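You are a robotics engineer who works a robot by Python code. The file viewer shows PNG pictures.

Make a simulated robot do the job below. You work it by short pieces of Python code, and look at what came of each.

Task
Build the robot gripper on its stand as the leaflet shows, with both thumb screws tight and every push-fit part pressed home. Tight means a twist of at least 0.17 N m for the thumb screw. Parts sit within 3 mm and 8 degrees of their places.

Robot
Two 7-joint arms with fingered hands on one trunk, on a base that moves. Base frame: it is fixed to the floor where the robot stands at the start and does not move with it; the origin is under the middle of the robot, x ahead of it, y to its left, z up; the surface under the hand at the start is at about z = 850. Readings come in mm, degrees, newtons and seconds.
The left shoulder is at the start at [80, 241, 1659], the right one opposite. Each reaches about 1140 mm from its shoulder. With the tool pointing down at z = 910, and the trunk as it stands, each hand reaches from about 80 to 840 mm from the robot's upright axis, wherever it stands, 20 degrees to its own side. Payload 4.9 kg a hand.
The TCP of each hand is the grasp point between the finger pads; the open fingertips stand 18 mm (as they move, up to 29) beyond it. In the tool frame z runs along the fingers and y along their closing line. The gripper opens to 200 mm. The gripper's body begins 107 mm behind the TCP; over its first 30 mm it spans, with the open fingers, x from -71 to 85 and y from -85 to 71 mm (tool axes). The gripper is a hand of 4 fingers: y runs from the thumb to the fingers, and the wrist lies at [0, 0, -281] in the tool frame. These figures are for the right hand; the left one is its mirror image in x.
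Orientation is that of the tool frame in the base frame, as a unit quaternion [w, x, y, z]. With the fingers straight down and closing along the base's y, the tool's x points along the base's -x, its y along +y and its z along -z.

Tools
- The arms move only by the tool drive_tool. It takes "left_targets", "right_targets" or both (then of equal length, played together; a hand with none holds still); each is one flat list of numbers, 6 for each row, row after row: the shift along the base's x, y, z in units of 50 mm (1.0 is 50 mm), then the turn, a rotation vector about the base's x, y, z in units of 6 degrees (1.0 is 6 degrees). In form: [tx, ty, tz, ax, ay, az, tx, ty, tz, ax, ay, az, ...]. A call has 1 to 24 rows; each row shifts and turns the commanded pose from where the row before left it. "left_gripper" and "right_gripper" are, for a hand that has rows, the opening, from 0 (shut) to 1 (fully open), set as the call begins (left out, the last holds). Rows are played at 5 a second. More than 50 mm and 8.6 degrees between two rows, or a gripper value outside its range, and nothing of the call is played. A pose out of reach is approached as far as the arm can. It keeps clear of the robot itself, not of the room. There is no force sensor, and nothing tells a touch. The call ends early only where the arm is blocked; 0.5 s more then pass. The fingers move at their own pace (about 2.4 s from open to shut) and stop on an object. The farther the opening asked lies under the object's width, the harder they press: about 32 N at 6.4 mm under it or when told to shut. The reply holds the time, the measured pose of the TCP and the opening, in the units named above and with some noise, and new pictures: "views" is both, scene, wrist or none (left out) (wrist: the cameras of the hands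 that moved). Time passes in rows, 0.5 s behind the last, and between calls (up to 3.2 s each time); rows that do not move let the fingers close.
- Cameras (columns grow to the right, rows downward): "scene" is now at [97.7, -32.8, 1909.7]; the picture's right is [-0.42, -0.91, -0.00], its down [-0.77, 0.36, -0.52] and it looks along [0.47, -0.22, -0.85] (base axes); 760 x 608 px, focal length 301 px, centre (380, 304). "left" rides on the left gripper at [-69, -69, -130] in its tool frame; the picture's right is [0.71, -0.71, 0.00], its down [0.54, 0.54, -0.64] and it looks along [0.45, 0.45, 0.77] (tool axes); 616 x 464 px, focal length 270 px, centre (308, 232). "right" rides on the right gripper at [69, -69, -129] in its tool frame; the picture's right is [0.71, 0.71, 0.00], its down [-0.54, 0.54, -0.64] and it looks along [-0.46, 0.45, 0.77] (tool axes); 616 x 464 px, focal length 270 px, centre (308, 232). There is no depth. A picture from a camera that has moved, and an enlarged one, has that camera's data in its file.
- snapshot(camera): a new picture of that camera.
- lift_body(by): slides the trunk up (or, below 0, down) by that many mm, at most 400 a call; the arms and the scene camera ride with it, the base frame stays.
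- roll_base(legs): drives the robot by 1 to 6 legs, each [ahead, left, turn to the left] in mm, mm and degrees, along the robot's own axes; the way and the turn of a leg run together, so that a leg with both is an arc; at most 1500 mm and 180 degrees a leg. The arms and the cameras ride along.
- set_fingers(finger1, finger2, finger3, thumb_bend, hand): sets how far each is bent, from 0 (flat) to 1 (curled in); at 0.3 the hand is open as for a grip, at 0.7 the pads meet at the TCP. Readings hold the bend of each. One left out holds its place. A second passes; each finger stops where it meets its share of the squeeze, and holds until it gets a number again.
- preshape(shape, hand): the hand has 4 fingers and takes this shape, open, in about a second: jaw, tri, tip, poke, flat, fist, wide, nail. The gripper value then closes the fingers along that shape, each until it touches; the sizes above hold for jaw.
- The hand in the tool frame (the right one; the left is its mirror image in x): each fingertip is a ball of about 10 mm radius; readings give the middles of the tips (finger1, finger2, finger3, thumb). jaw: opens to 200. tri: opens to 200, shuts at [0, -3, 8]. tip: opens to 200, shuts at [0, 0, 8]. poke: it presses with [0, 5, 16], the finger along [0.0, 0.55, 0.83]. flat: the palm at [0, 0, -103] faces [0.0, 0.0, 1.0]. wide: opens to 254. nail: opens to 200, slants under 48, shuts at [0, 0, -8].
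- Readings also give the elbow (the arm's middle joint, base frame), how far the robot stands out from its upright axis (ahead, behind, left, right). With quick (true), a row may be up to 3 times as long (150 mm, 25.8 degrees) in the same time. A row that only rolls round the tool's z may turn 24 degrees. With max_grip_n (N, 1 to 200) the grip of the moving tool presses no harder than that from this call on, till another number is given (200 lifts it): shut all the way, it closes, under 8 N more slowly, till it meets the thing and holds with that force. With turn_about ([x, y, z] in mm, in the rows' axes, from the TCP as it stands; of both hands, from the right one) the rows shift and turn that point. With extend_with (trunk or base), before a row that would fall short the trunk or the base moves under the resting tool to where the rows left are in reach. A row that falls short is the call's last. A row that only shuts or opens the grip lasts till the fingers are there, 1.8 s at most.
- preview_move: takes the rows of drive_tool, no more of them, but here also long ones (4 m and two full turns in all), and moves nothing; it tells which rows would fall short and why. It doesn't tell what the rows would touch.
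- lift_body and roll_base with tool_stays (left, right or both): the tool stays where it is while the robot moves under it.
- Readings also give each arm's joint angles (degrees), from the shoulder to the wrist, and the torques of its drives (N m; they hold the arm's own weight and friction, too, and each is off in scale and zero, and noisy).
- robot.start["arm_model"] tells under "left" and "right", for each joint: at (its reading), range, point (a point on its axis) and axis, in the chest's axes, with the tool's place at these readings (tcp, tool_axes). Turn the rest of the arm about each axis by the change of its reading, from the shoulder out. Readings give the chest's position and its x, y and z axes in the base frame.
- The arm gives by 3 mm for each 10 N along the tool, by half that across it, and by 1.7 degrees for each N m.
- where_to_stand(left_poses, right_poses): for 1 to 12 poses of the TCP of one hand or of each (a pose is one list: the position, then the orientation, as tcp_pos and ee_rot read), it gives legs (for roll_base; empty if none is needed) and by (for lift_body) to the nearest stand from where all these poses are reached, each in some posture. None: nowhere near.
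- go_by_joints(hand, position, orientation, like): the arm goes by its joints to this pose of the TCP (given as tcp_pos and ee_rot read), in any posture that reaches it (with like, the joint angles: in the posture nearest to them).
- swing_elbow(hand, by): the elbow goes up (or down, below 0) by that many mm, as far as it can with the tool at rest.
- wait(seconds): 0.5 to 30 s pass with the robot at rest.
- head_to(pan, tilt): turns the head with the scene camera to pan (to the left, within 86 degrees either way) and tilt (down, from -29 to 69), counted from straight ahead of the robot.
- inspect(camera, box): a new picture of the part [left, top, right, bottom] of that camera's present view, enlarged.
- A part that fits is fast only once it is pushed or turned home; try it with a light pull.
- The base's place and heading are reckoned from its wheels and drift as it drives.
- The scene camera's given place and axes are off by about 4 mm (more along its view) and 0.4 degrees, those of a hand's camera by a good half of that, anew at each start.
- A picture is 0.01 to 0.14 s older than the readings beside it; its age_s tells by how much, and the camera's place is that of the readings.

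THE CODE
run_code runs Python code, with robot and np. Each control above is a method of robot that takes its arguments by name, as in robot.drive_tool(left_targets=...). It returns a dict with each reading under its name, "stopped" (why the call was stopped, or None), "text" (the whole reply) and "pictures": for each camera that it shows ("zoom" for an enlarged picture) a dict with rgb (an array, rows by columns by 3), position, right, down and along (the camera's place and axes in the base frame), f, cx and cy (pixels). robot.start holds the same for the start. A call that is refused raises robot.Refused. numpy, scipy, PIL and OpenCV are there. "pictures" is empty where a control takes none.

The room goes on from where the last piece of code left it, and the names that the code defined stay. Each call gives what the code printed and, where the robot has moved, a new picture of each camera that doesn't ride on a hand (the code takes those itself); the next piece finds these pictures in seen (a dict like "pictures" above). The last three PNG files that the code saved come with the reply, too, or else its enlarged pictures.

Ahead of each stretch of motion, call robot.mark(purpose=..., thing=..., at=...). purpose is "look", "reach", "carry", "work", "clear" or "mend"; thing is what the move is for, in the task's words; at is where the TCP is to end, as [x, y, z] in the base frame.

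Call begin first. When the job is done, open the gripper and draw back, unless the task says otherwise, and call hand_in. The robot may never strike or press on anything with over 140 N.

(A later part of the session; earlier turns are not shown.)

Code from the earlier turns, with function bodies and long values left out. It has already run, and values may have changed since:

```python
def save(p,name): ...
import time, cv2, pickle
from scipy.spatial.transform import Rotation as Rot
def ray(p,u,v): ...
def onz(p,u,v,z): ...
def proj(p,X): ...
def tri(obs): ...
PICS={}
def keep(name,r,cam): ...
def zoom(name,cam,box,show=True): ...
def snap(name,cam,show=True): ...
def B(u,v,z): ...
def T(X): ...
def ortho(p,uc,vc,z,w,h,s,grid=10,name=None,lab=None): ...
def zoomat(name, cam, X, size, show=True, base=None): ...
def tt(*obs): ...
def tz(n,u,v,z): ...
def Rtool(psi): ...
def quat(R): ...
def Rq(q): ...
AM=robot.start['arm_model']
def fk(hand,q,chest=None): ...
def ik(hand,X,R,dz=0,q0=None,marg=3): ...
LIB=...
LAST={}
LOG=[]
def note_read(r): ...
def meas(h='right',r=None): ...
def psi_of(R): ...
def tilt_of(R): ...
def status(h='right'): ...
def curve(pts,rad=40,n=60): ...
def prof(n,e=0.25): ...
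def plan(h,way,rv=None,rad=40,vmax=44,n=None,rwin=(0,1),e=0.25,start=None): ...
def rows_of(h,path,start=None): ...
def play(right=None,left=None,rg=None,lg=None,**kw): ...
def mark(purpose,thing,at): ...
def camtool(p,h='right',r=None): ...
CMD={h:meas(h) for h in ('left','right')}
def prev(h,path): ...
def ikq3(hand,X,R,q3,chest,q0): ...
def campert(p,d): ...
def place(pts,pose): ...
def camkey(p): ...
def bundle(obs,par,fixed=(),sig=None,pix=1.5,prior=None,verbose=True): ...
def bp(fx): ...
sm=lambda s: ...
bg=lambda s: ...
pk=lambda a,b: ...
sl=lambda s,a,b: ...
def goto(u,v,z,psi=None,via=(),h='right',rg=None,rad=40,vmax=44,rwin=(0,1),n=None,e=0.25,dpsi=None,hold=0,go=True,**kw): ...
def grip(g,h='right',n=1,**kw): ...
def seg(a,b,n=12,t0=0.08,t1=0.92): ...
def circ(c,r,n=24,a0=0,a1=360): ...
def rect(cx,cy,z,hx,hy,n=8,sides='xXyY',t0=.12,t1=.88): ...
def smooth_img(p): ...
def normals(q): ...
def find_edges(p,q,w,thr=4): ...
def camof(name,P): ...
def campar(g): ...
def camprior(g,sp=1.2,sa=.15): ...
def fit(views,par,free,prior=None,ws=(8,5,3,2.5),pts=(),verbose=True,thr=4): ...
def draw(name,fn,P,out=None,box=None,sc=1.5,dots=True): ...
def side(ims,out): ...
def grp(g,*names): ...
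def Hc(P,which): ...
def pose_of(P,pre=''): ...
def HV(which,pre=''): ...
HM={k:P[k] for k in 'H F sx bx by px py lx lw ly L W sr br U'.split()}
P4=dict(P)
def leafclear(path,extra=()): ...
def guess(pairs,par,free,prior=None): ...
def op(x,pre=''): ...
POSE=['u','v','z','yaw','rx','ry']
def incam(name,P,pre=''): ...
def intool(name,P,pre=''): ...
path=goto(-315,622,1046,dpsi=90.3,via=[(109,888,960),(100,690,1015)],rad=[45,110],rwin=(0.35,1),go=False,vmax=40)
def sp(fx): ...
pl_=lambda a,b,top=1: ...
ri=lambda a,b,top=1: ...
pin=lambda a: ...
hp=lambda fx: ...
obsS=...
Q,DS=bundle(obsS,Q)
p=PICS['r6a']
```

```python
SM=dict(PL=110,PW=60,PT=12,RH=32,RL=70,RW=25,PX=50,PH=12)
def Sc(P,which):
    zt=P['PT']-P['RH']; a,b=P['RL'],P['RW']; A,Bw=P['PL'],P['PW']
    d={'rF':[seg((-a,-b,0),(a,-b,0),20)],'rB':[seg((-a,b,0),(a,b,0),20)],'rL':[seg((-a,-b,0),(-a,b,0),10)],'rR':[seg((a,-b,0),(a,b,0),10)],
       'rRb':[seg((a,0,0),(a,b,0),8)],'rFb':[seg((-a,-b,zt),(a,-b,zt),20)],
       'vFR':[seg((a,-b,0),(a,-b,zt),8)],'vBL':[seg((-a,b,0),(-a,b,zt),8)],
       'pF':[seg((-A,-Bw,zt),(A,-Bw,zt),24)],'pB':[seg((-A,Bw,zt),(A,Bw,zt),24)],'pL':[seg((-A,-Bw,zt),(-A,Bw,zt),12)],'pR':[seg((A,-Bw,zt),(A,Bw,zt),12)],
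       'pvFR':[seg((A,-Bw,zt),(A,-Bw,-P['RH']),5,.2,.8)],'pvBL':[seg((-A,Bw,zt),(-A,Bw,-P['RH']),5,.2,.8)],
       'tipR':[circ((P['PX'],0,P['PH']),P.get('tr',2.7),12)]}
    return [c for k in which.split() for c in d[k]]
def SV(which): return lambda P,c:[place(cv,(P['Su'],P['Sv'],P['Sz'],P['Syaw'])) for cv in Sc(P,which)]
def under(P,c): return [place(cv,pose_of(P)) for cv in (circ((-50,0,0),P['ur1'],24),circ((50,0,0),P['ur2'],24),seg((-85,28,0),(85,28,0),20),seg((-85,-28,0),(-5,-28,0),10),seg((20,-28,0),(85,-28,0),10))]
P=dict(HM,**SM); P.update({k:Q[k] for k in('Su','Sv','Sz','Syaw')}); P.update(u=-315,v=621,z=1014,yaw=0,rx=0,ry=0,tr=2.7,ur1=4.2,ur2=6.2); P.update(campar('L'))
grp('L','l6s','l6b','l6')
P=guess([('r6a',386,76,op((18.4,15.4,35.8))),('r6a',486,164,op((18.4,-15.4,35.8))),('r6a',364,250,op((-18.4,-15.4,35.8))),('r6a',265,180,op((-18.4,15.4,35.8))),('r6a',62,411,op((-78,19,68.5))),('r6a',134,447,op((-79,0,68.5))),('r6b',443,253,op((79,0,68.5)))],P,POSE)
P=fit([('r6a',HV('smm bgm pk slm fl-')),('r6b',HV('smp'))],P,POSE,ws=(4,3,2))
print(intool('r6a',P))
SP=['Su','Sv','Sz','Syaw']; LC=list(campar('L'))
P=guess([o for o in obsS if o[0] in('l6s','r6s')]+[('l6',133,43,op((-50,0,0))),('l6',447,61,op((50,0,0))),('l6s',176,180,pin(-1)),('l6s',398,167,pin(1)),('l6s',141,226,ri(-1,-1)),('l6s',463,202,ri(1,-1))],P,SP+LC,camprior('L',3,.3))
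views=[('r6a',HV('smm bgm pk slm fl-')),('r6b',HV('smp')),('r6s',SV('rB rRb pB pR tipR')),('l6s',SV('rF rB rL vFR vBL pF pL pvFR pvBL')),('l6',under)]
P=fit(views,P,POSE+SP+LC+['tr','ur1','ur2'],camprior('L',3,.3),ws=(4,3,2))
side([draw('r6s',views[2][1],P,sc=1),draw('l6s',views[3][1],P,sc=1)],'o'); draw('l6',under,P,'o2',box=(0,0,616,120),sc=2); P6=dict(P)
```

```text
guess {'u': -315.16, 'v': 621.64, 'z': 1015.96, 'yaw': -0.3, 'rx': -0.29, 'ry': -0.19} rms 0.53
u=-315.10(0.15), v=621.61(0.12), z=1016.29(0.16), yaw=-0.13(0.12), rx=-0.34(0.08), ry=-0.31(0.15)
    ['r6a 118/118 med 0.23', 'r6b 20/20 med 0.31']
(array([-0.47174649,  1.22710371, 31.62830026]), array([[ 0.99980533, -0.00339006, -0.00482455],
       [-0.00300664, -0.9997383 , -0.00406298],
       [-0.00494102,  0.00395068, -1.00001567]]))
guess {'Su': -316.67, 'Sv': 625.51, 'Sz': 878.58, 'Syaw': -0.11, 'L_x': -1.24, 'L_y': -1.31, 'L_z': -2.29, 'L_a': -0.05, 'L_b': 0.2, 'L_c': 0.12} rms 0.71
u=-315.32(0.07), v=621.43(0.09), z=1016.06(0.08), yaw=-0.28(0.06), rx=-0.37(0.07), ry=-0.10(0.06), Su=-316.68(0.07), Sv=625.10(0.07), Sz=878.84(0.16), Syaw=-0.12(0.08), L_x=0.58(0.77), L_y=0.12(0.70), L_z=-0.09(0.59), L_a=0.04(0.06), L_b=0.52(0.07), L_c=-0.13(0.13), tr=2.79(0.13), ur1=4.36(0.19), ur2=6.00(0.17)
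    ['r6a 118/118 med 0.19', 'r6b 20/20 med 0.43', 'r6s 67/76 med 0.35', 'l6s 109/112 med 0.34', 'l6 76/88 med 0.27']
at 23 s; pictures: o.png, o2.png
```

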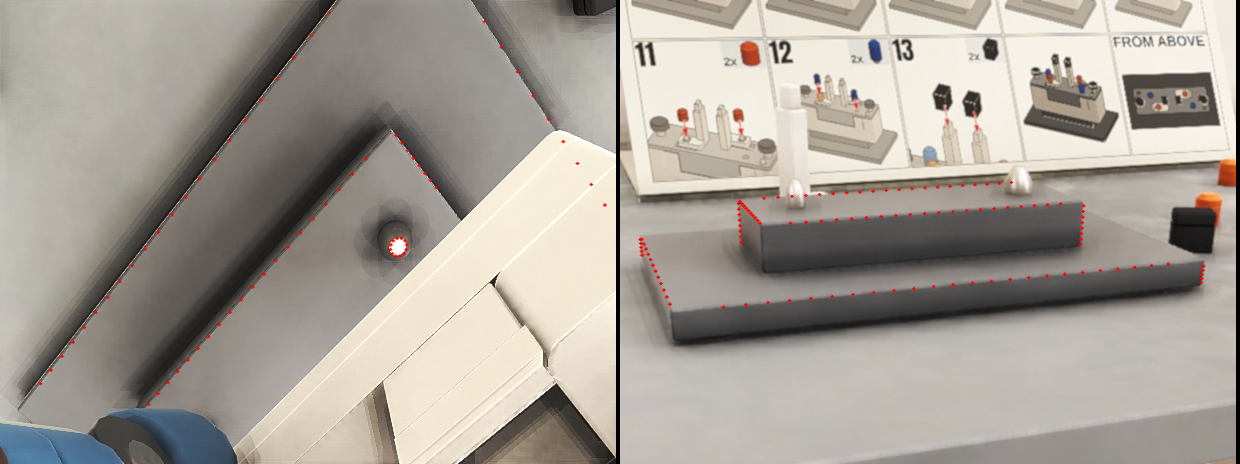

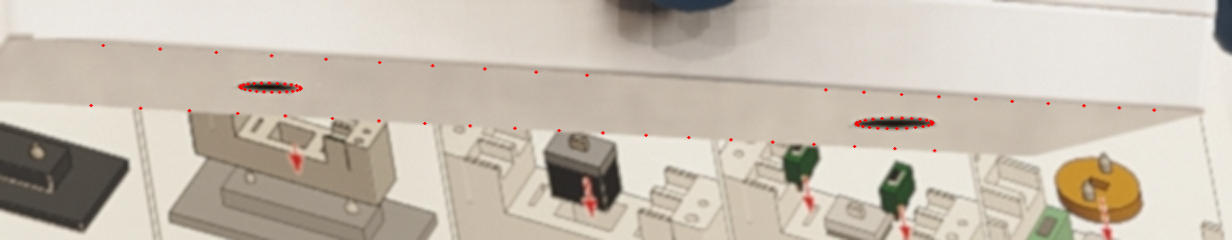

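```python
def cmdT(h='right'): return T(CMD[h][0])
def rel(du=0,dv=0,dz=0,dpsi=0,h='right',**kw):
    c=cmdT(h)+[du,dv,dz]; return goto(*c,dpsi=dpsi,h=h,**kw)
mark('carry','housing',(-316.4,625.7,909))
rel(-1.4,3.7,-121,0.15,vmax=30); status(); print(LAST['right_bend'])
p=zoom('r7a','right',[170,160,400,333],show=False); p=zoom('r7b','right',[310,60,520,240],show=False)
p=zoom('r7s','right',[130,0,430,226]); p=zoom('l7s','left',[225,110,395,238])
```

```text
right t=24.7 T [-317.7  626.1  925. ] psi 270.18 tilt [-0.1   0.06] | cmd [-316.4  625.7  925. ] psi 270.15 err [-1.3  0.4  0. ] gap 53.2 stop None
   tips [[115.1, 0.3, 6.2], [-0.4, 35.0, 7.3], [-121.2, -0.3, 4.2], [0.2, -33.8, 7.4]] q [-35.5, 29.4, 24.0, 67.2, -11.5, -94.1, -139.7] tau [-0.4, 28.48, -2.55, 12.91, -0.15, -0.03, 0.02]
[0.26, 0.6, 0.22, 0.6]
at 25 s; pictures: scene, r7s.png, l7s.png
```

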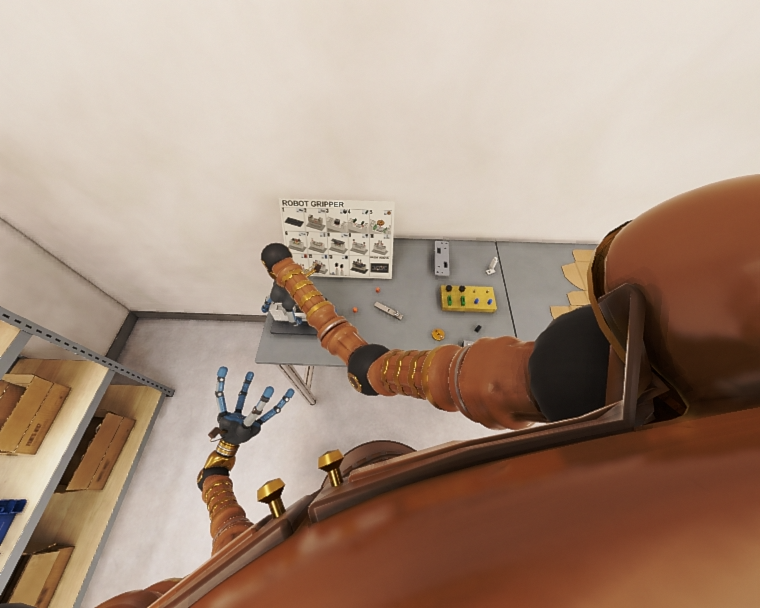

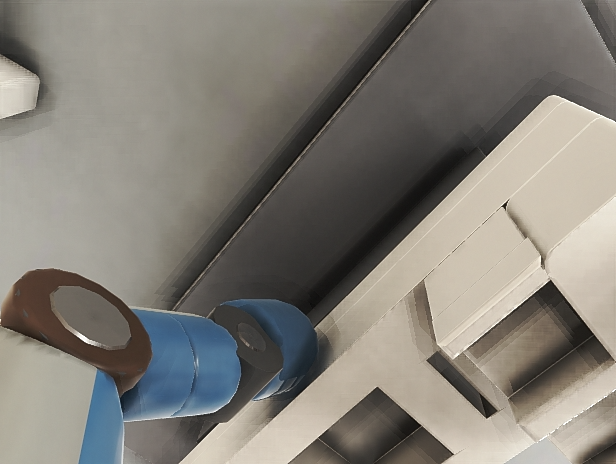

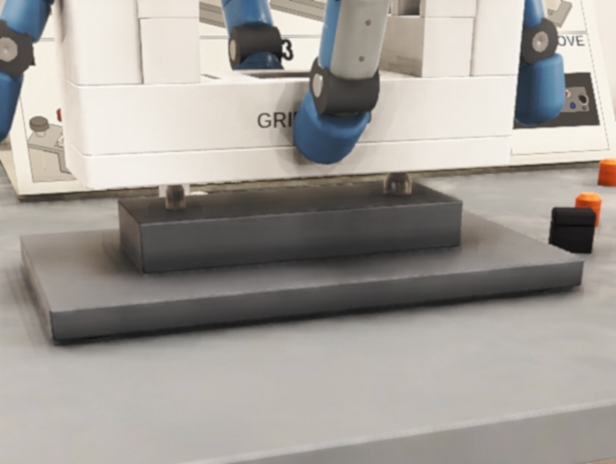

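```python
def frontH(P,c): return [place(cv,pose_of(P)) for cv in (seg((-85,-28,0),(85,-28,0),24),seg((90,-26,3),(90,-26,33),8),seg((-85,-28,12),(-10,-28,12),8))][:2]
P=dict(P6,u=-316.7,v=625.1,z=895,yaw=-.1,rx=-.2,ry=-.1); grp('L','l7s')
P=guess([('r7a',386,76,op((18.4,15.4,35.8))),('r7a',486,164,op((18.4,-15.4,35.8))),('r7a',364,250,op((-18.4,-15.4,35.8))),('r7a',265,180,op((-18.4,15.4,35.8))),('r7a',62,411,op((-78,19,68.5))),('r7b',443,253,op((79,0,68.5)))],P,POSE)
P=fit([('r7a',HV('smm bgm pk slm fl-')),('r7b',HV('smp'))],P,POSE,ws=(4,3,2))
print(T(PICS['l7s']['position']),T(PICS['l6s']['position']))
views=[('r7a',HV('smm bgm pk slm fl-')),('r7b',HV('smp')),('r7s',SV('pB pR')),('l7s',SV('rF rL vFR vBL pF pL pvFR pvBL')),('l7s',frontH)]
P=fit(views,P,POSE+SP+LC,{k:(P6[k],.7 if k[-1] in 'xyz' else .1) for k in LC},ws=(6,4,3,2))
side([draw('r7s',views[2][1],P,sc=1),draw('l7s',lambda P,c:views[3][1](P,c)+frontH(P,c),P,sc=1)],'o'); P7=dict(P)
print('offset',[round(P['S'+k]-P[k],2) for k in('u','v','z','yaw')])
```

```text
guess {'u': -316.48, 'v': 625.35, 'z': 893.25, 'yaw': 0.01, 'rx': -0.21, 'ry': -0.05} rms 0.52
u=-316.36(0.15), v=625.46(0.12), z=893.61(0.16), yaw=0.31(0.11), rx=-0.31(0.07), ry=-0.19(0.14)
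    ['r7a 118/118 med 0.23', 'r7b 20/20 med 0.50']
[-459.12862177  224.64478331  967.        ] [-459.30682308  224.55398521  966.9       ]
u=-316.52(0.10), v=625.33(0.10), z=893.42(0.11), yaw=0.18(0.08), rx=-0.31(0.07), ry=-0.02(0.09), Su=-316.95(0.22), Sv=625.67(0.09), Sz=878.33(0.18), Syaw=-0.52(0.11), L_x=1.22(0.44), L_y=-0.31(0.47), L_z=-0.33(0.47), L_a=0.09(0.06), L_b=0.54(0.07), L_c=-0.13(0.07)
    ['r7a 118/118 med 0.04', 'r7b 20/20 med 0.47', 'r7s 17/36 med 0.20', 'l7s 89/92 med 0.39', 'l7s 30/32 med 0.26']
offset [-0.43, 0.33, -15.1, -0.7]
at 25 s; pictures: o.png
```

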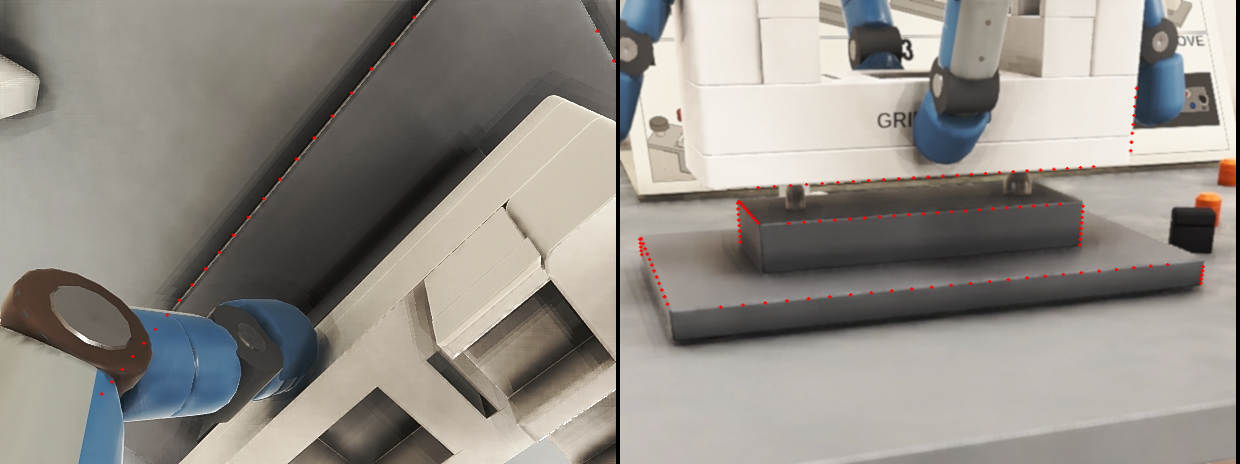

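```python
rel(-0.4,0.3,-18.5,-0.5,vmax=5); status(); print(LAST['right_bend'])
p=zoom('r8a','right',[170,160,400,333],show=False); p=zoom('r8b','right',[310,60,520,240],show=False)
p=zoom('l8s','left',[225,110,395,238]); p=zoom('l8t','left',[235,140,315,200])
```

```text
right t=25.9 T [-318.4  625.3  911.6] psi 269.77 tilt [0.16 0.04] | cmd [-316.8  626.   906.5] psi 269.65 err [-1.6 -0.7  5.1] gap 53.2 stop None
   tips [[115.1, 0.3, 6.2], [0.3, 36.1, 6.9], [-121.2, -0.3, 4.2], [0.2, -33.8, 7.4]] q [-35.0, 29.8, 23.8, 64.4, -11.6, -92.0, -139.0] tau [1.75, 26.32, -1.67, 10.61, -0.7, 0.44, 0.03]
[0.26, 0.6, 0.22, 0.6]
at 26 s; pictures: scene, l8s.png, l8t.png
```

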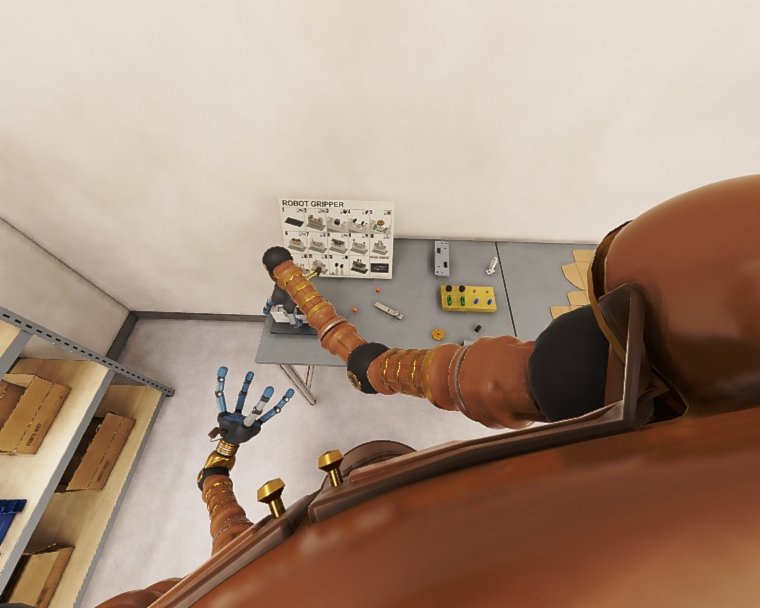

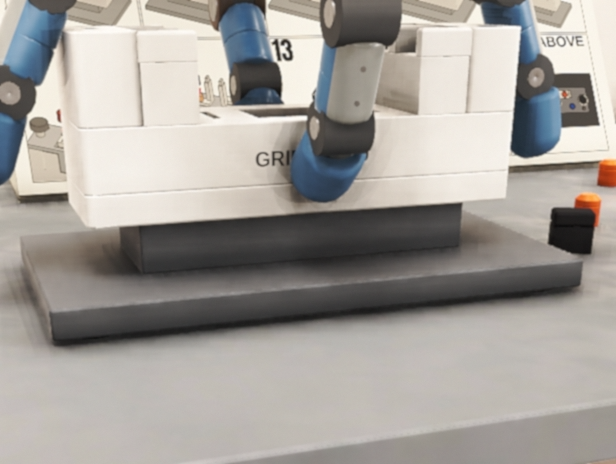

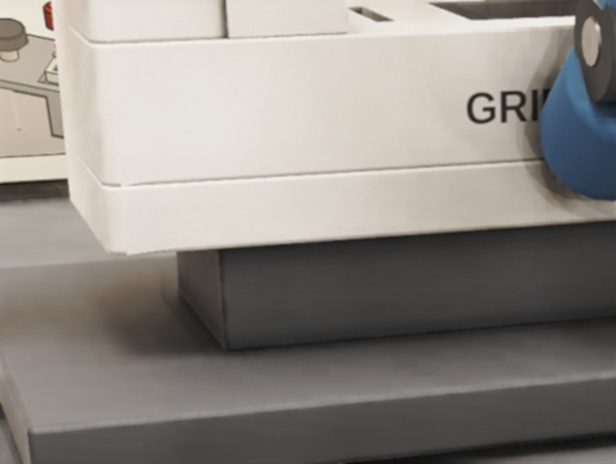

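```python
P=dict(P7,u=-317,v=625.6,z=879,yaw=-.4); grp('L','l8s','l8t')
P=guess([('r8a',386,76,op((18.4,15.4,35.8))),('r8a',486,164,op((18.4,-15.4,35.8))),('r8a',364,250,op((-18.4,-15.4,35.8))),('r8a',265,180,op((-18.4,15.4,35.8))),('r8a',62,411,op((-78,19,68.5))),('r8b',443,253,op((79,0,68.5)))],P,POSE)
P=fit([('r8a',HV('smm bgm pk slm fl-')),('r8b',HV('smp'))],P,POSE,ws=(8,5,3,2))
print(intool('r8a',P))
def frontH2(P,c): return [place(cv,pose_of(P)) for cv in (seg((-85,-28,0),(85,-28,0),24),seg((90,-26,3),(90,-26,33),8))]
p=zoom('r8s','right',[130,0,430,226],show=False)
views=[('r8a',HV('smm bgm pk slm fl-')),('r8b',HV('smp')),('r8s',SV('pB pR')),('l8s',SV('vFR pF pL pvFR pvBL')),('l8s',frontH2)]
P=fit(views,P,POSE+SP+LC,{k:(P7[k],.7 if k[-1] in 'xyz' else .1) for k in LC},ws=(6,4,3,2))
side([draw('r8s',views[2][1],P,sc=1),draw('l8s',lambda P,c:SV('rF vFR pF pL')(P,c)+frontH2(P,c),P,sc=1)],'o'); P8=dict(P)
print('offset',[round(P['S'+k]-P[k],2) for k in('u','v','z','yaw')])
```

```text
guess {'u': -317.12, 'v': 624.67, 'z': 878.5, 'yaw': -0.29, 'rx': -0.17, 'ry': -0.3} rms 0.52
u=-317.08(0.15), v=624.70(0.12), z=879.10(0.16), yaw=-0.19(0.11), rx=-0.17(0.07), ry=-0.43(0.14)
    ['r8a 118/118 med 0.23', 'r8b 20/20 med 0.32']
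(array([-0.50816121,  1.20180651, 31.36464703]), array([[ 0.99983448, -0.00142916, -0.00481387],
       [-0.00105274, -0.99982711, -0.00422232],
       [-0.00500723,  0.00404262, -1.00005292]]))
u=-317.29(0.10), v=624.54(0.10), z=878.88(0.11), yaw=-0.36(0.08), rx=-0.16(0.07), ry=-0.22(0.09), Su=-317.37(0.21), Sv=624.83(0.09), Sz=877.77(0.18), Syaw=-0.41(0.11), L_x=0.97(0.44), L_y=0.21(0.49), L_z=-0.59(0.48), L_a=0.09(0.06), L_b=0.59(0.07), L_c=-0.12(0.07)
    ['r8a 118/118 med 0.24', 'r8b 20/20 med 0.46', 'r8s 16/36 med 0.09', 'l8s 52/54 med 0.23', 'l8s 32/32 med 0.25']
offset [-0.08, 0.29, -1.1, -0.05]
at 26 s; pictures: o.png
```

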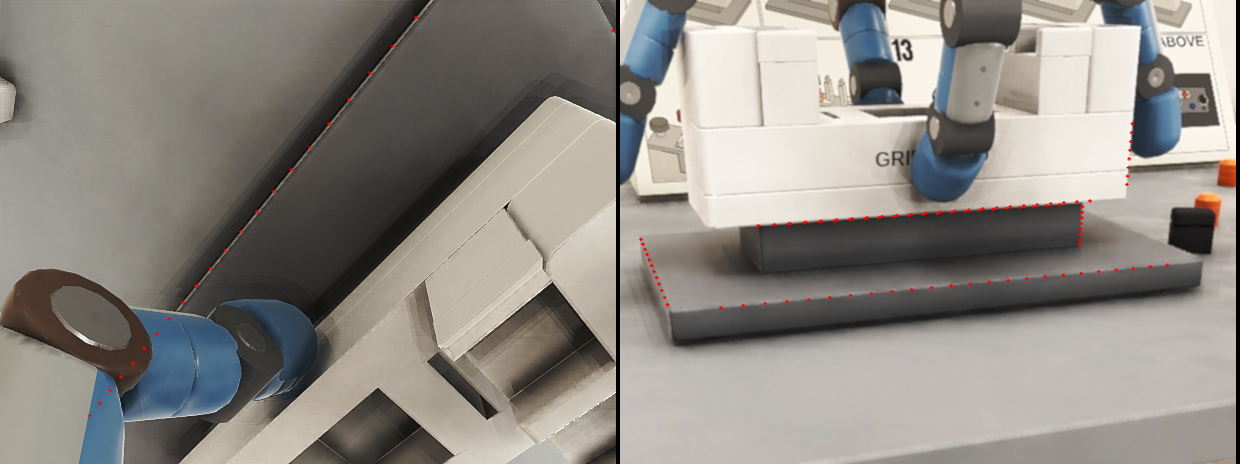

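```python
def shift(a,b,box):
    A=cv2.cvtColor(PICS[a]['rgb'],cv2.COLOR_RGB2GRAY).astype(np.float32); Bq=cv2.cvtColor(PICS[b]['rgb'],cv2.COLOR_RGB2GRAY).astype(np.float32)
    l,t,r,bt=box; M=np.array([[1,0,l],[0,1,t]],np.float32)
    m=25; sub=Bq[max(t-m,0):bt+m,max(l-m,0):r+m]; res=cv2.matchTemplate(sub,A[t:bt,l:r],cv2.TM_CCOEFF_NORMED); _,sc,_,loc=cv2.minMaxLoc(res)
    M[0,2]=max(l-m,0)+loc[0]; M[1,2]=max(t-m,0)+loc[1]
    try: sc,M=cv2.findTransformECC(A[t:bt,l:r],Bq,M,cv2.MOTION_TRANSLATION,(3,50,1e-4),None,3)
    except Exception as e: pass
    return np.round([M[0,2]-l,M[1,2]-t,sc],2)
mark('work','housing',(-316.8,626,910))
rel(0,0,-5,vmax=3); status()
p=zoom('l9t','left',[235,140,315,200])
print('housing',shift('l8t','l9t',(55,20,330,200)),'stand',shift('l8t','l9t',(20,380,300,450)),shift('l8t','l9t',(170,280,300,370)))
```

```text
right t=26.5 T [-317.5  625.9  909.7] psi 269.52 tilt [0.02 0.26] | cmd [-316.8  626.   901.5] psi 269.65 err [-0.7 -0.1  8.2] gap 53.5 stop None
   tips [[115.1, 0.3, 6.2], [0.3, 36.1, 6.9], [-121.2, -0.3, 4.2], [0.2, -33.8, 7.4]] q [-34.9, 29.8, 23.7, 64.1, -11.6, -91.5, -138.9] tau [1.52, 21.88, -1.14, 7.08, -0.37, 1.19, -0.01]
housing [-2.66  2.23  0.99] stand [-2.98  1.67  1.  ] [-2.8   1.69  0.99]
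at 27 s; pictures: scene, l9t.png
```

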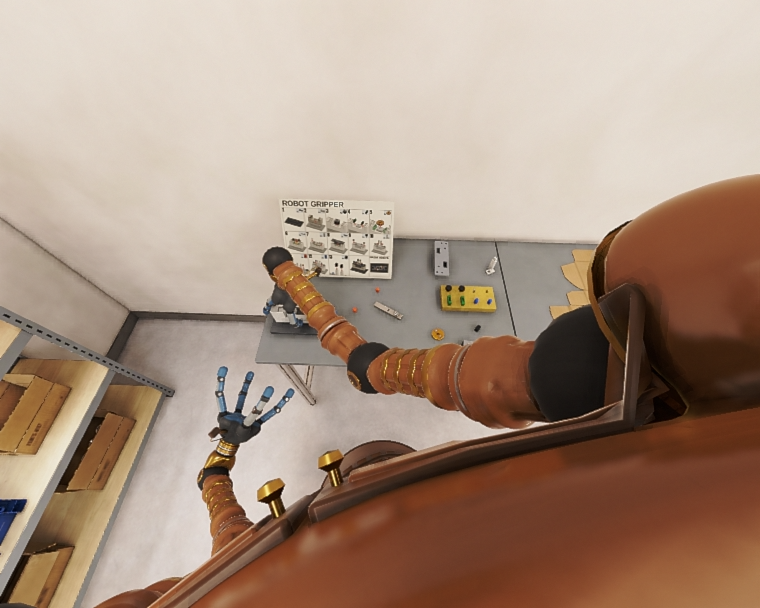

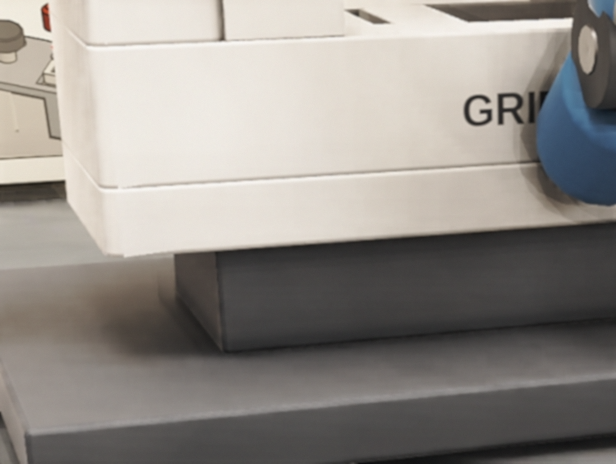

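```python
rel(0,0,11.3,vmax=5); status()
p=zoom('l10t','left',[235,140,315,200],show=False)
print('housing',shift('l8t','l10t',(55,20,330,200)),'stand',shift('l8t','l10t',(20,380,300,450)),shift('l8t','l10t',(170,280,300,370)))
save(p,'a.png')
```

```text
right t=27.6 T [-317.2  626.   913.2] psi 269.67 tilt [ 0.2  -0.12] | cmd [-316.8  626.   912.8] psi 269.65 err [-0.4  0.   0.4] gap 52.9 stop None
   tips [[115.1, 0.3, 6.2], [0.5, 34.5, 6.6], [-121.2, -0.3, 4.2], [0.2, -33.8, 7.4]] q [-34.9, 29.6, 23.5, 65.0, -11.4, -92.5, -138.9] tau [1.52, 30.32, -2.07, 13.45, -0.77, 0.13, -0.04]
housing [ 4.03 -0.27  0.83] stand [2.17 0.62 1.  ] [1.61 0.35 0.99]
at 28 s; pictures: scene, a.png
```

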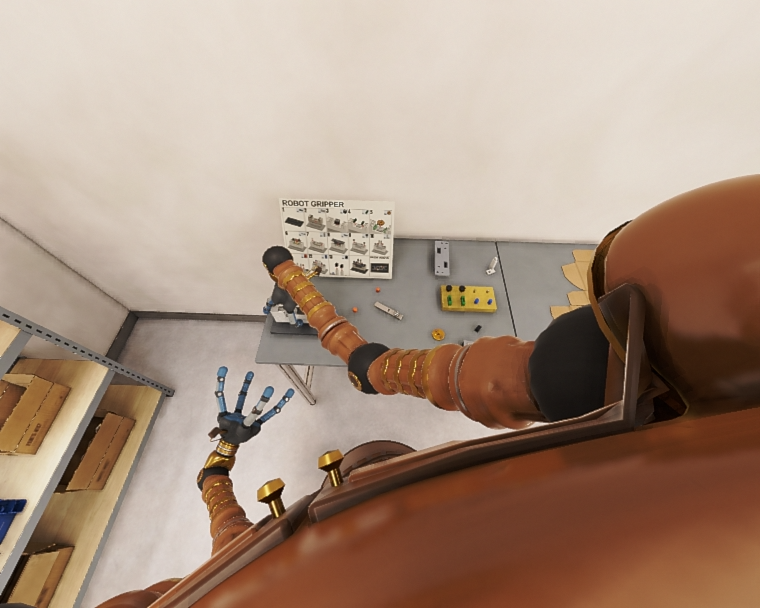

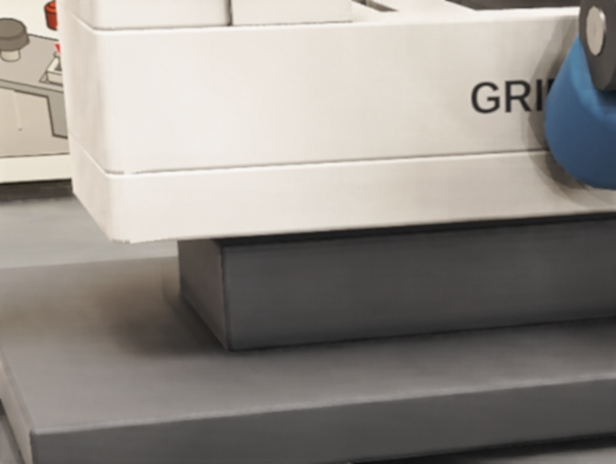

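```python
mark('carry','housing',(-316.8,626,909.5))
rel(0,0,-3.6,vmax=3); status()
p=zoom('r11a','right',[170,160,400,333],show=False); p=zoom('r11b','right',[310,60,520,240],show=False)
side([ortho(PICS['s0'],275,535,880,100,100,5,grid=10,lab=20),ortho(PICS['r1_mot'],275,535,880,100,100,5,grid=10,lab=20)],'o')
save(PICS['s6_tray'],'a.png')
```

```text
right t=28.2 T [-317.7  625.8  911.2] psi 269.67 tilt [ 0.13 -0.22] | cmd [-316.8  626.   909.2] psi 269.65 err [-0.9 -0.2  2. ] gap 52.9 stop None
   tips [[115.1, 0.3, 6.2], [0.5, 34.5, 6.6], [-121.2, -0.3, 4.2], [0.2, -33.8, 7.4]] q [-34.8, 29.8, 23.5, 64.4, -11.4, -92.2, -138.9] tau [1.68, 28.85, -2.1, 12.28, -0.67, 0.98, -0.03]
at 28 s; pictures: scene, o.png, a.png
```

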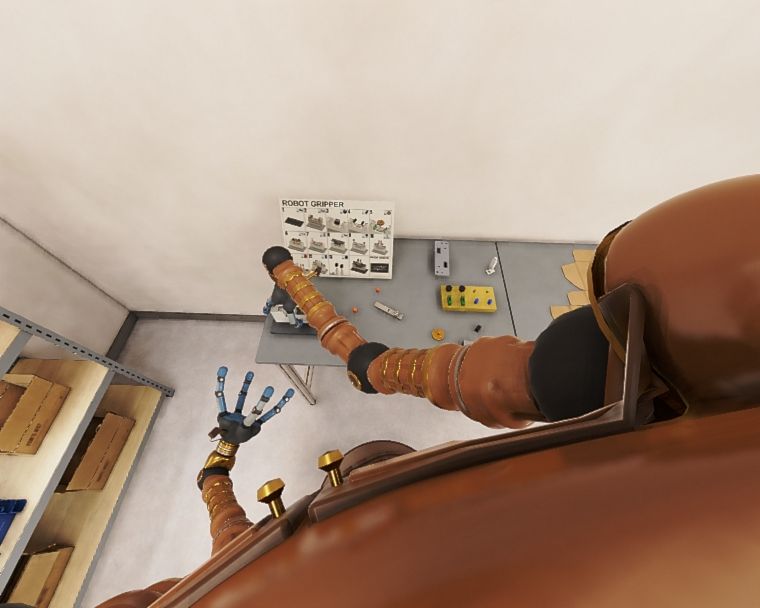

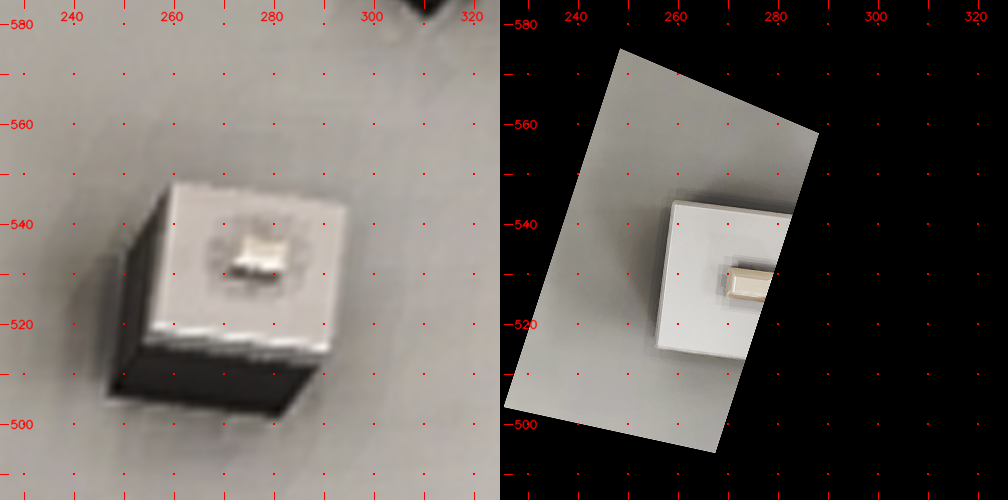

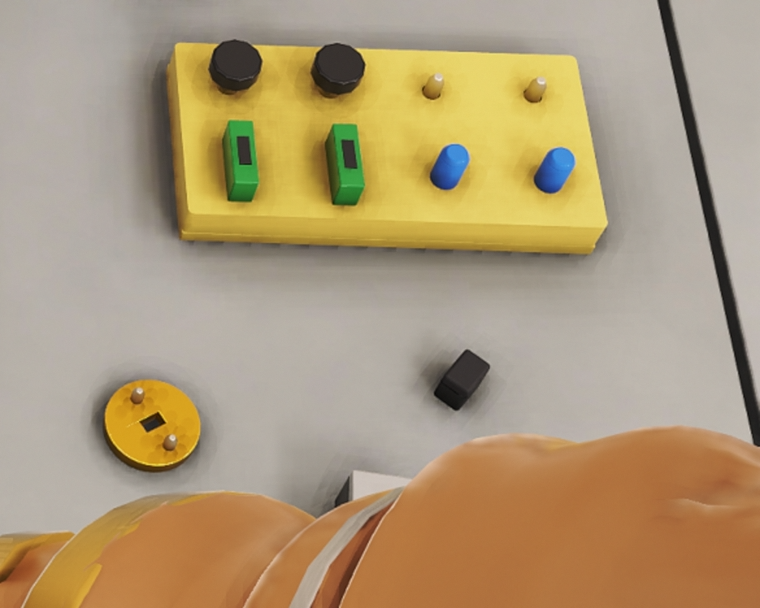

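```python
def release(g,dz,du=0,dv=0,wait=2,vmax=25,h='right',**kw):
    path=[CMD[h]]*wait+rel(du,dv,dz,h=h,go=False,vmax=vmax)
    return play(**{h:path,('rg' if h=='right' else 'lg'):g},**kw)
mark('clear','housing',(-316.8,626,985))
release(0.38,76); status(); print(LAST['right_bend'])
p=zoom('r12','right',[180,25,480,265]); p=zoom('l12s','left',[225,110,395,238])
```

```text
right t=30.9 T [-317.9  626.4  987.4] psi 269.67 tilt [ 0.2  -0.12] | cmd [-316.8  626.   985.2] psi 269.65 err [-1.1  0.4  2.2] gap 74.5 stop None
   tips [[146.4, -0.1, -12.8], [0.2, 47.6, 8.5], [-144.0, -0.4, -12.1], [-0.5, -47.6, 8.1]] q [-36.3, 30.4, 24.1, 74.5, -12.2, -102.2, -140.0] tau [0.11, 26.97, -2.64, 11.09, -0.16, -0.22, -0.06]
[0.0, 0.55, 0.0, 0.55]
at 31 s; pictures: scene, r12.png, l12s.png
```

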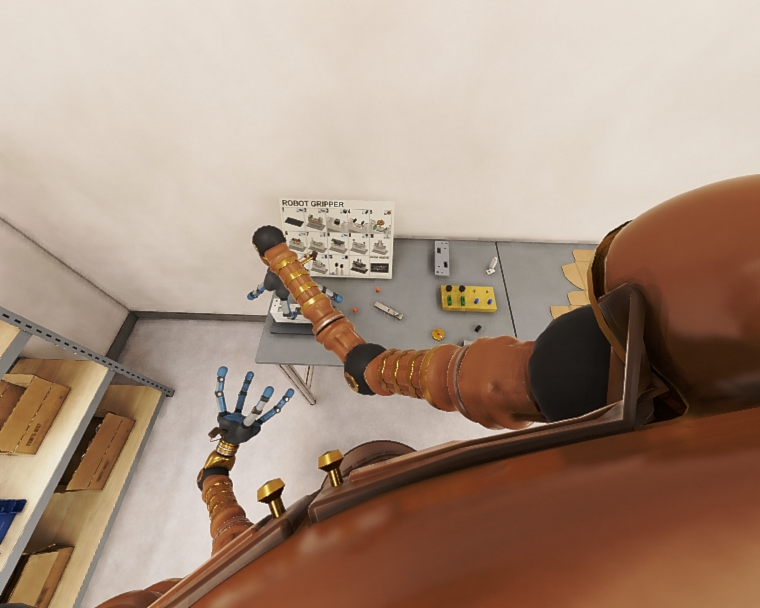

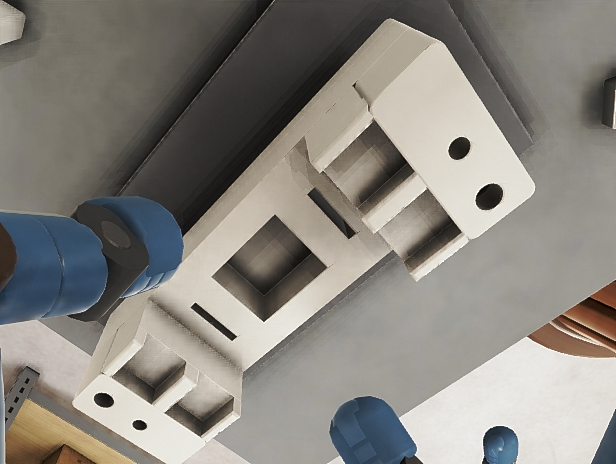

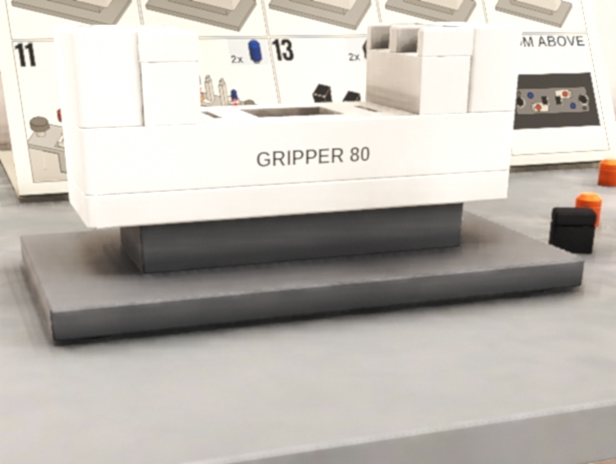

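```python
P=dict(P8,u=-317,v=625.3,z=878.8,yaw=-.35,rx=0,ry=0)
P=guess([('r12',459,148,op((79,0,68.5))),('r12',489,197,op((78,-19,68.5))),('r12',103,400,op((-78,19,68.5))),('r12',139,425,op((-79,0,68.5))),('r12',274,214,op((18.4,15.4,35.8))),('r12',264,320,op((-18.4,-15.4,35.8)))],P,POSE[:4])
P=fit([('r12',HV('smp bgp smm bgm pk slm slp fl- endp'))],P,POSE,ws=(4,3,2))
LIB=LIB.replace("rwin=(0,1),e=0.25,start=None)","rwin=(0,1),e=0.25,start=None,er=None)").replace("prof(200,0.15)","prof(200,er or (0.15 if np.linalg.norm(rv)<150 else 0.06))").replace("LAST={}; LOG=[]","")
open('lib.py','w').write(LIB); exec(LIB)
path=goto(275,527,945,dpsi=83-269.65,via=[(100,560,985)],rad=200,go=False); print(len(path),prev('right',path),leafclear(path))
mark('reach','motor',(275,527,884))
r=play(right=path,rg=0.26); status()
p=snap('r13','right')
```

```text
guess {'u': -317.12, 'v': 626.32, 'z': 879.04, 'yaw': -0.53} rms 0.54
u=-316.91(0.24), v=625.98(0.16), z=879.38(0.28), yaw=-0.36(0.13), rx=-0.13(0.14), ry=-0.23(0.26)
    ['r12 192/192 med 0.23']
24 every row is in reach 144.0
right t=36.9 T [274.5 527.4 947.1] psi 83.10 tilt [0. 0.] | cmd [275. 527. 945.] psi 83.00 err [-0.5  0.4  2.1] gap 50.4 stop None
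   tips [[144.0, 0.3, -10.8], [0.1, 36.4, 8.0], [-145.7, -0.8, -13.0], [0.3, -35.8, 8.8]] q [-16.0, -18.5, 46.4, 119.1, 13.9, -105.7, 8.8] tau [-0.31, 0.34, 4.52, 11.4, -0.27, -0.29, 0.0]
at 37 s; pictures: scene, r13.png
```

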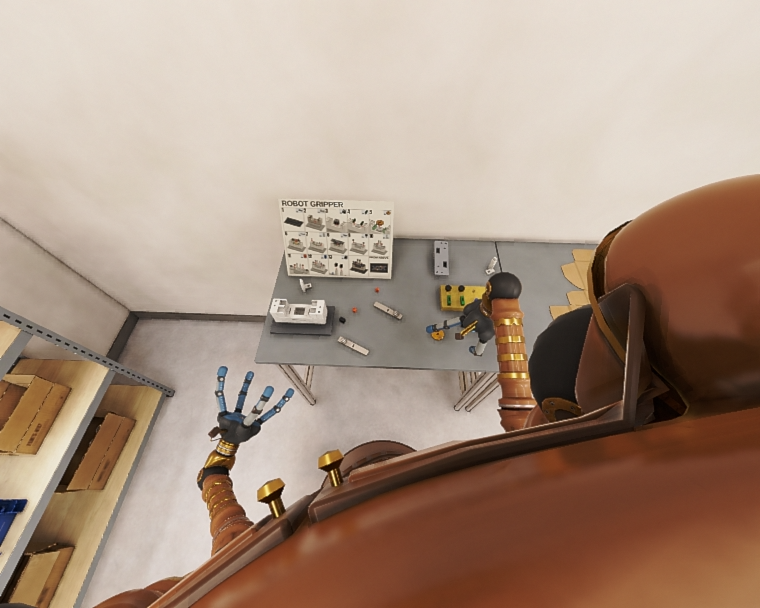

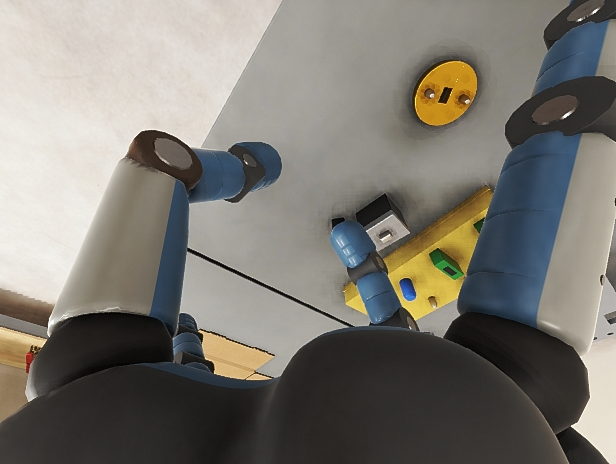

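```python
print(tz('r13',386,233,880),tz('r13',446,95,855),tz('r13',338,221,860),proj(PICS['r13'],B(275,527,880)))
p=zoom('r13m','right',[320,170,450,268])
p=zoom('s13','scene',[420,290,520,370])
save(PICS['s0'],'a.png')
```

```text
[282.7 627.  880. ] [174.8 579.8 855. ] [310.5 593.3 860. ] [307.86995934 167.12860472]
at 37 s; pictures: r13m.png, s13.png, a.png
```

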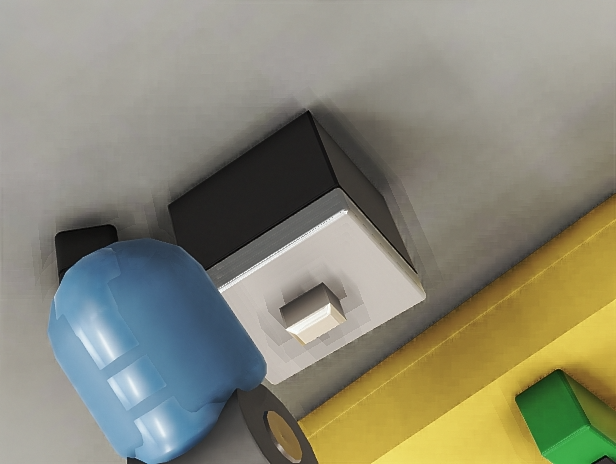

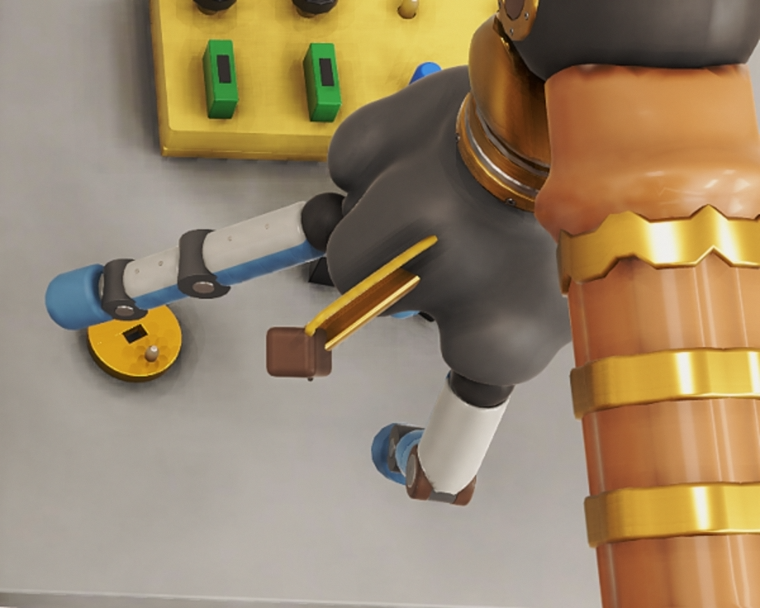

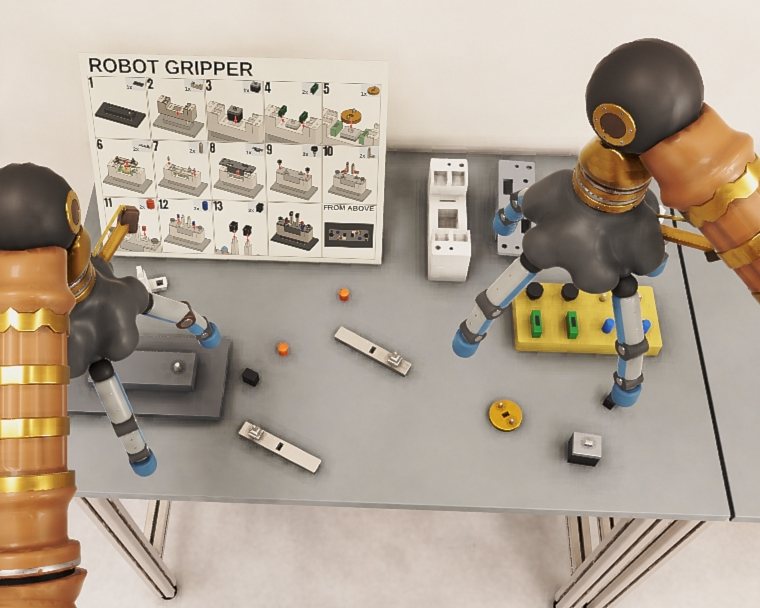

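```python
def jac(h,q,ch):
    p,R,_=fk(h,q,ch); J=np.zeros((6,7))
    for i in range(7):
        d=np.zeros(7); d[i]=0.01; p2,R2,_=fk(h,q+d,ch); J[:3,i]=(p2-p)/np.radians(.01)/1000; J[3:,i]=Rot.from_matrix(R2@R.T).as_rotvec()/np.radians(.01)
    return p,R,J
def simik(h,path,q,ch=None,sub=4,start=None):
    ch=ch or LAST['chest position']; q=np.array(q,float); out=[]; p0,R0,_=fk(h,q,ch); sp_,sR=start or CMD[h]; off=p0-sp_; rg=np.array(AM[h]['range'])
    for P_,R_ in path:
        for k in range(sub):
            Pk=sp_+(P_-sp_)*(k+1)/sub+off; Rk=Rot.from_rotvec(Rot.from_matrix(R_@sR.T).as_rotvec()*(k+1)/sub).as_matrix()@sR
            for it in range(2):
                p,R,J=jac(h,q,ch); e=np.r_[(Pk-p)/1000,Rot.from_matrix(Rk@R.T).as_rotvec()]
                q=np.clip(q+np.degrees(J.T@np.linalg.solve(J@J.T+1e-5*np.eye(6),e)),rg[:,0],rg[:,1])
        sp_,sR=P_,R_; out.append(q.copy())
    return np.array(out)
qs=simik('right',path,LOG[-2]['right_joint angles'],start=(B(-316.8,626,985.2),Rtool(269.65)))
for (P_,R_),q in list(zip(path,qs))[::2]+[(path[-1],qs[-1])]: print(T(P_).round(0),round(psi_of(R_)),q.round(0))
print(LOG[-2]['chest position'],LAST['chest position'])
p=zoom('s13_tray','scene',[425,280,510,358],show=False)
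print('tray',shift('s6_tray','s13_tray',(170,40,300,130)),'disc',shift('s6_tray','s13_tray',(140,430,200,475)))
print('pad before',tz('s6_tray',462,378,860),'disc before',tz('s6_tray',152,422,855))
```

```text
[-311.  625.  985.] 266 [ -37.   30.   25.   75.  -12. -103. -137.]
[-283.  621.  985.] 250 [ -39.   27.   29.   81.  -13. -104. -123.]
[-234.  613.  985.] 233 [ -41.   22.   33.   88.  -13. -107. -110.]
[-173.  603.  985.] 217 [ -43.   17.   38.   97.  -11. -110.  -97.]
[-111.  593.  985.] 201 [ -45.   11.   42.  104.   -8. -112.  -83.]
[-50. 584. 984.] 184 [ -46.    4.   46.  110.   -3. -113.  -69.]
[ 12. 574. 982.] 168 [ -45.   -2.   48.  115.    2. -114.  -53.]
[ 73. 563. 977.] 152 [ -41.   -9.   48.  118.    7. -113.  -39.]
[134. 553. 970.] 136 [ -35.  -14.   48.  120.   11. -111.  -26.]
[194. 542. 961.] 119 [ -29.  -17.   48.  121.   13. -109.  -15.]
[242. 533. 952.] 103 [ -22.  -19.   48.  120.   14. -107.   -5.]
[269. 528. 946.] 87 [ -17.  -19.   47.  120.   14. -106.    6.]
[275. 527. 945.] 83 [ -16.  -18.   47.  119.   14. -106.    9.]
[4.7, 1.8, 1587.3] [2.8, -0.3, 1588.7]
tray [-4.6  -1.55  1.  ] disc [-4.62 -1.89  0.95]
pad before [321.6 607.2 860. ] disc before [176.3 581.8 855. ]
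at 37 s; pictures: 137_zoom.png
```

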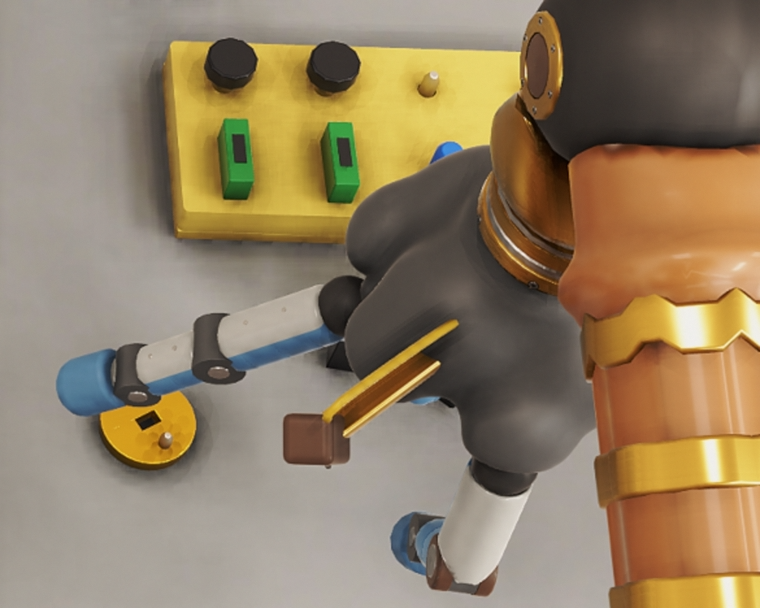

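```python
ZT=846.8
def mp(fx,pre='m'): return lambda P: place(fx(P) if callable(fx) else fx,pose_of(P,pre))
def newpose(pre,u,v,z,yaw): return {pre+'u':u,pre+'v':v,pre+'z':z,pre+'yaw':yaw,pre+'rx':0.,pre+'ry':0.}
def PP(pre,n=6): return [pre+k for k in POSE[:n]]
M=dict(newpose('m',283,627,ZT,-7),mh=34,ma=18,mb=15)
M=guess([('r13m',309,110,mp(lambda P:(-P['ma'],-P['mb'],0))),('r13m',168,202,mp(lambda P:(P['ma'],-P['mb'],0))),('r13m',348,207,mp(lambda P:(-P['ma'],-P['mb'],P['mh']))),('r13m',427,294,mp(lambda P:(-P['ma'],P['mb'],P['mh']))),('r13m',274,386,mp(lambda P:(P['ma'],P['mb'],P['mh'])))],M,['mu','mv','myaw','mh','ma','mb'])
print('shaft top',tz('r13m',322,324,ZT+M['mh']+8),'pad',tz('r13m',85,228,ZT))
print([tz('r13',*q,ZT+20) for q in [(488,196),(350,302)]],[tz('r13',*q,ZT) for q in [(488,186),(343,290)]])
```

```text
guess {'mu': 282.9, 'mv': 625.7, 'myaw': -9.2, 'mh': 34.77, 'ma': 17.97, 'mb': 14.74} rms 1.06
shaft top [281.8 625.6 889.6] pad [314.6 598.3 846.8]
[array([201.7, 677.1, 866.8]), array([395.2, 689.8, 866.8])] [array([196.1, 686.4, 846.8]), array([400.3, 685. , 846.8])]
at 37 s; pictures: none, as the robot has not moved
```

```python
Pk=dict(P4); print('pocket bottom', [ (d,proj(camof('r4a',P4),place((-18.4,-15.4,d),pose_of(P4))).round(1)) for d in (10,12,14)])
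mark('reach','motor',(282.9,625.7,885))
path=goto(282.9,625.7,885,80.8,via=[(282.9,625.7,935)],rad=30,vmax=28,go=False); print(len(path),simik('right',path,LAST['right_joint angles'])[-1].round(0))
r=play(right=path,rg=0.24); status()
p=zoom('r14m','right',[230,140,390,260])
```

```text
pocket bottom [(10, array([362.5, 176.1])), (12, array([362.4, 180.8])), (14, array([362.4, 185.7]))]
7 [-18.   0.  58.  99.  -0. -99.  -4.]
right t=38.7 T [281.8 624.6 885.8] psi 80.85 tilt [-0.13 -0.19] | cmd [282.9 625.7 885. ] psi 80.80 err [-1.1 -1.1  0.8] gap 46.7 stop None
   tips [[139.7, 0.3, -6.7], [-0.2, 32.6, 8.5], [-145.7, -0.8, -13.0], [0.0, -33.4, 9.3]] q [-17.0, -0.1, 57.1, 99.4, 0.2, -99.4, -4.0] tau [-0.48, 6.83, 0.67, 11.97, -0.08, -0.12, 0.01]
at 39 s; pictures: scene, r14m.png
```

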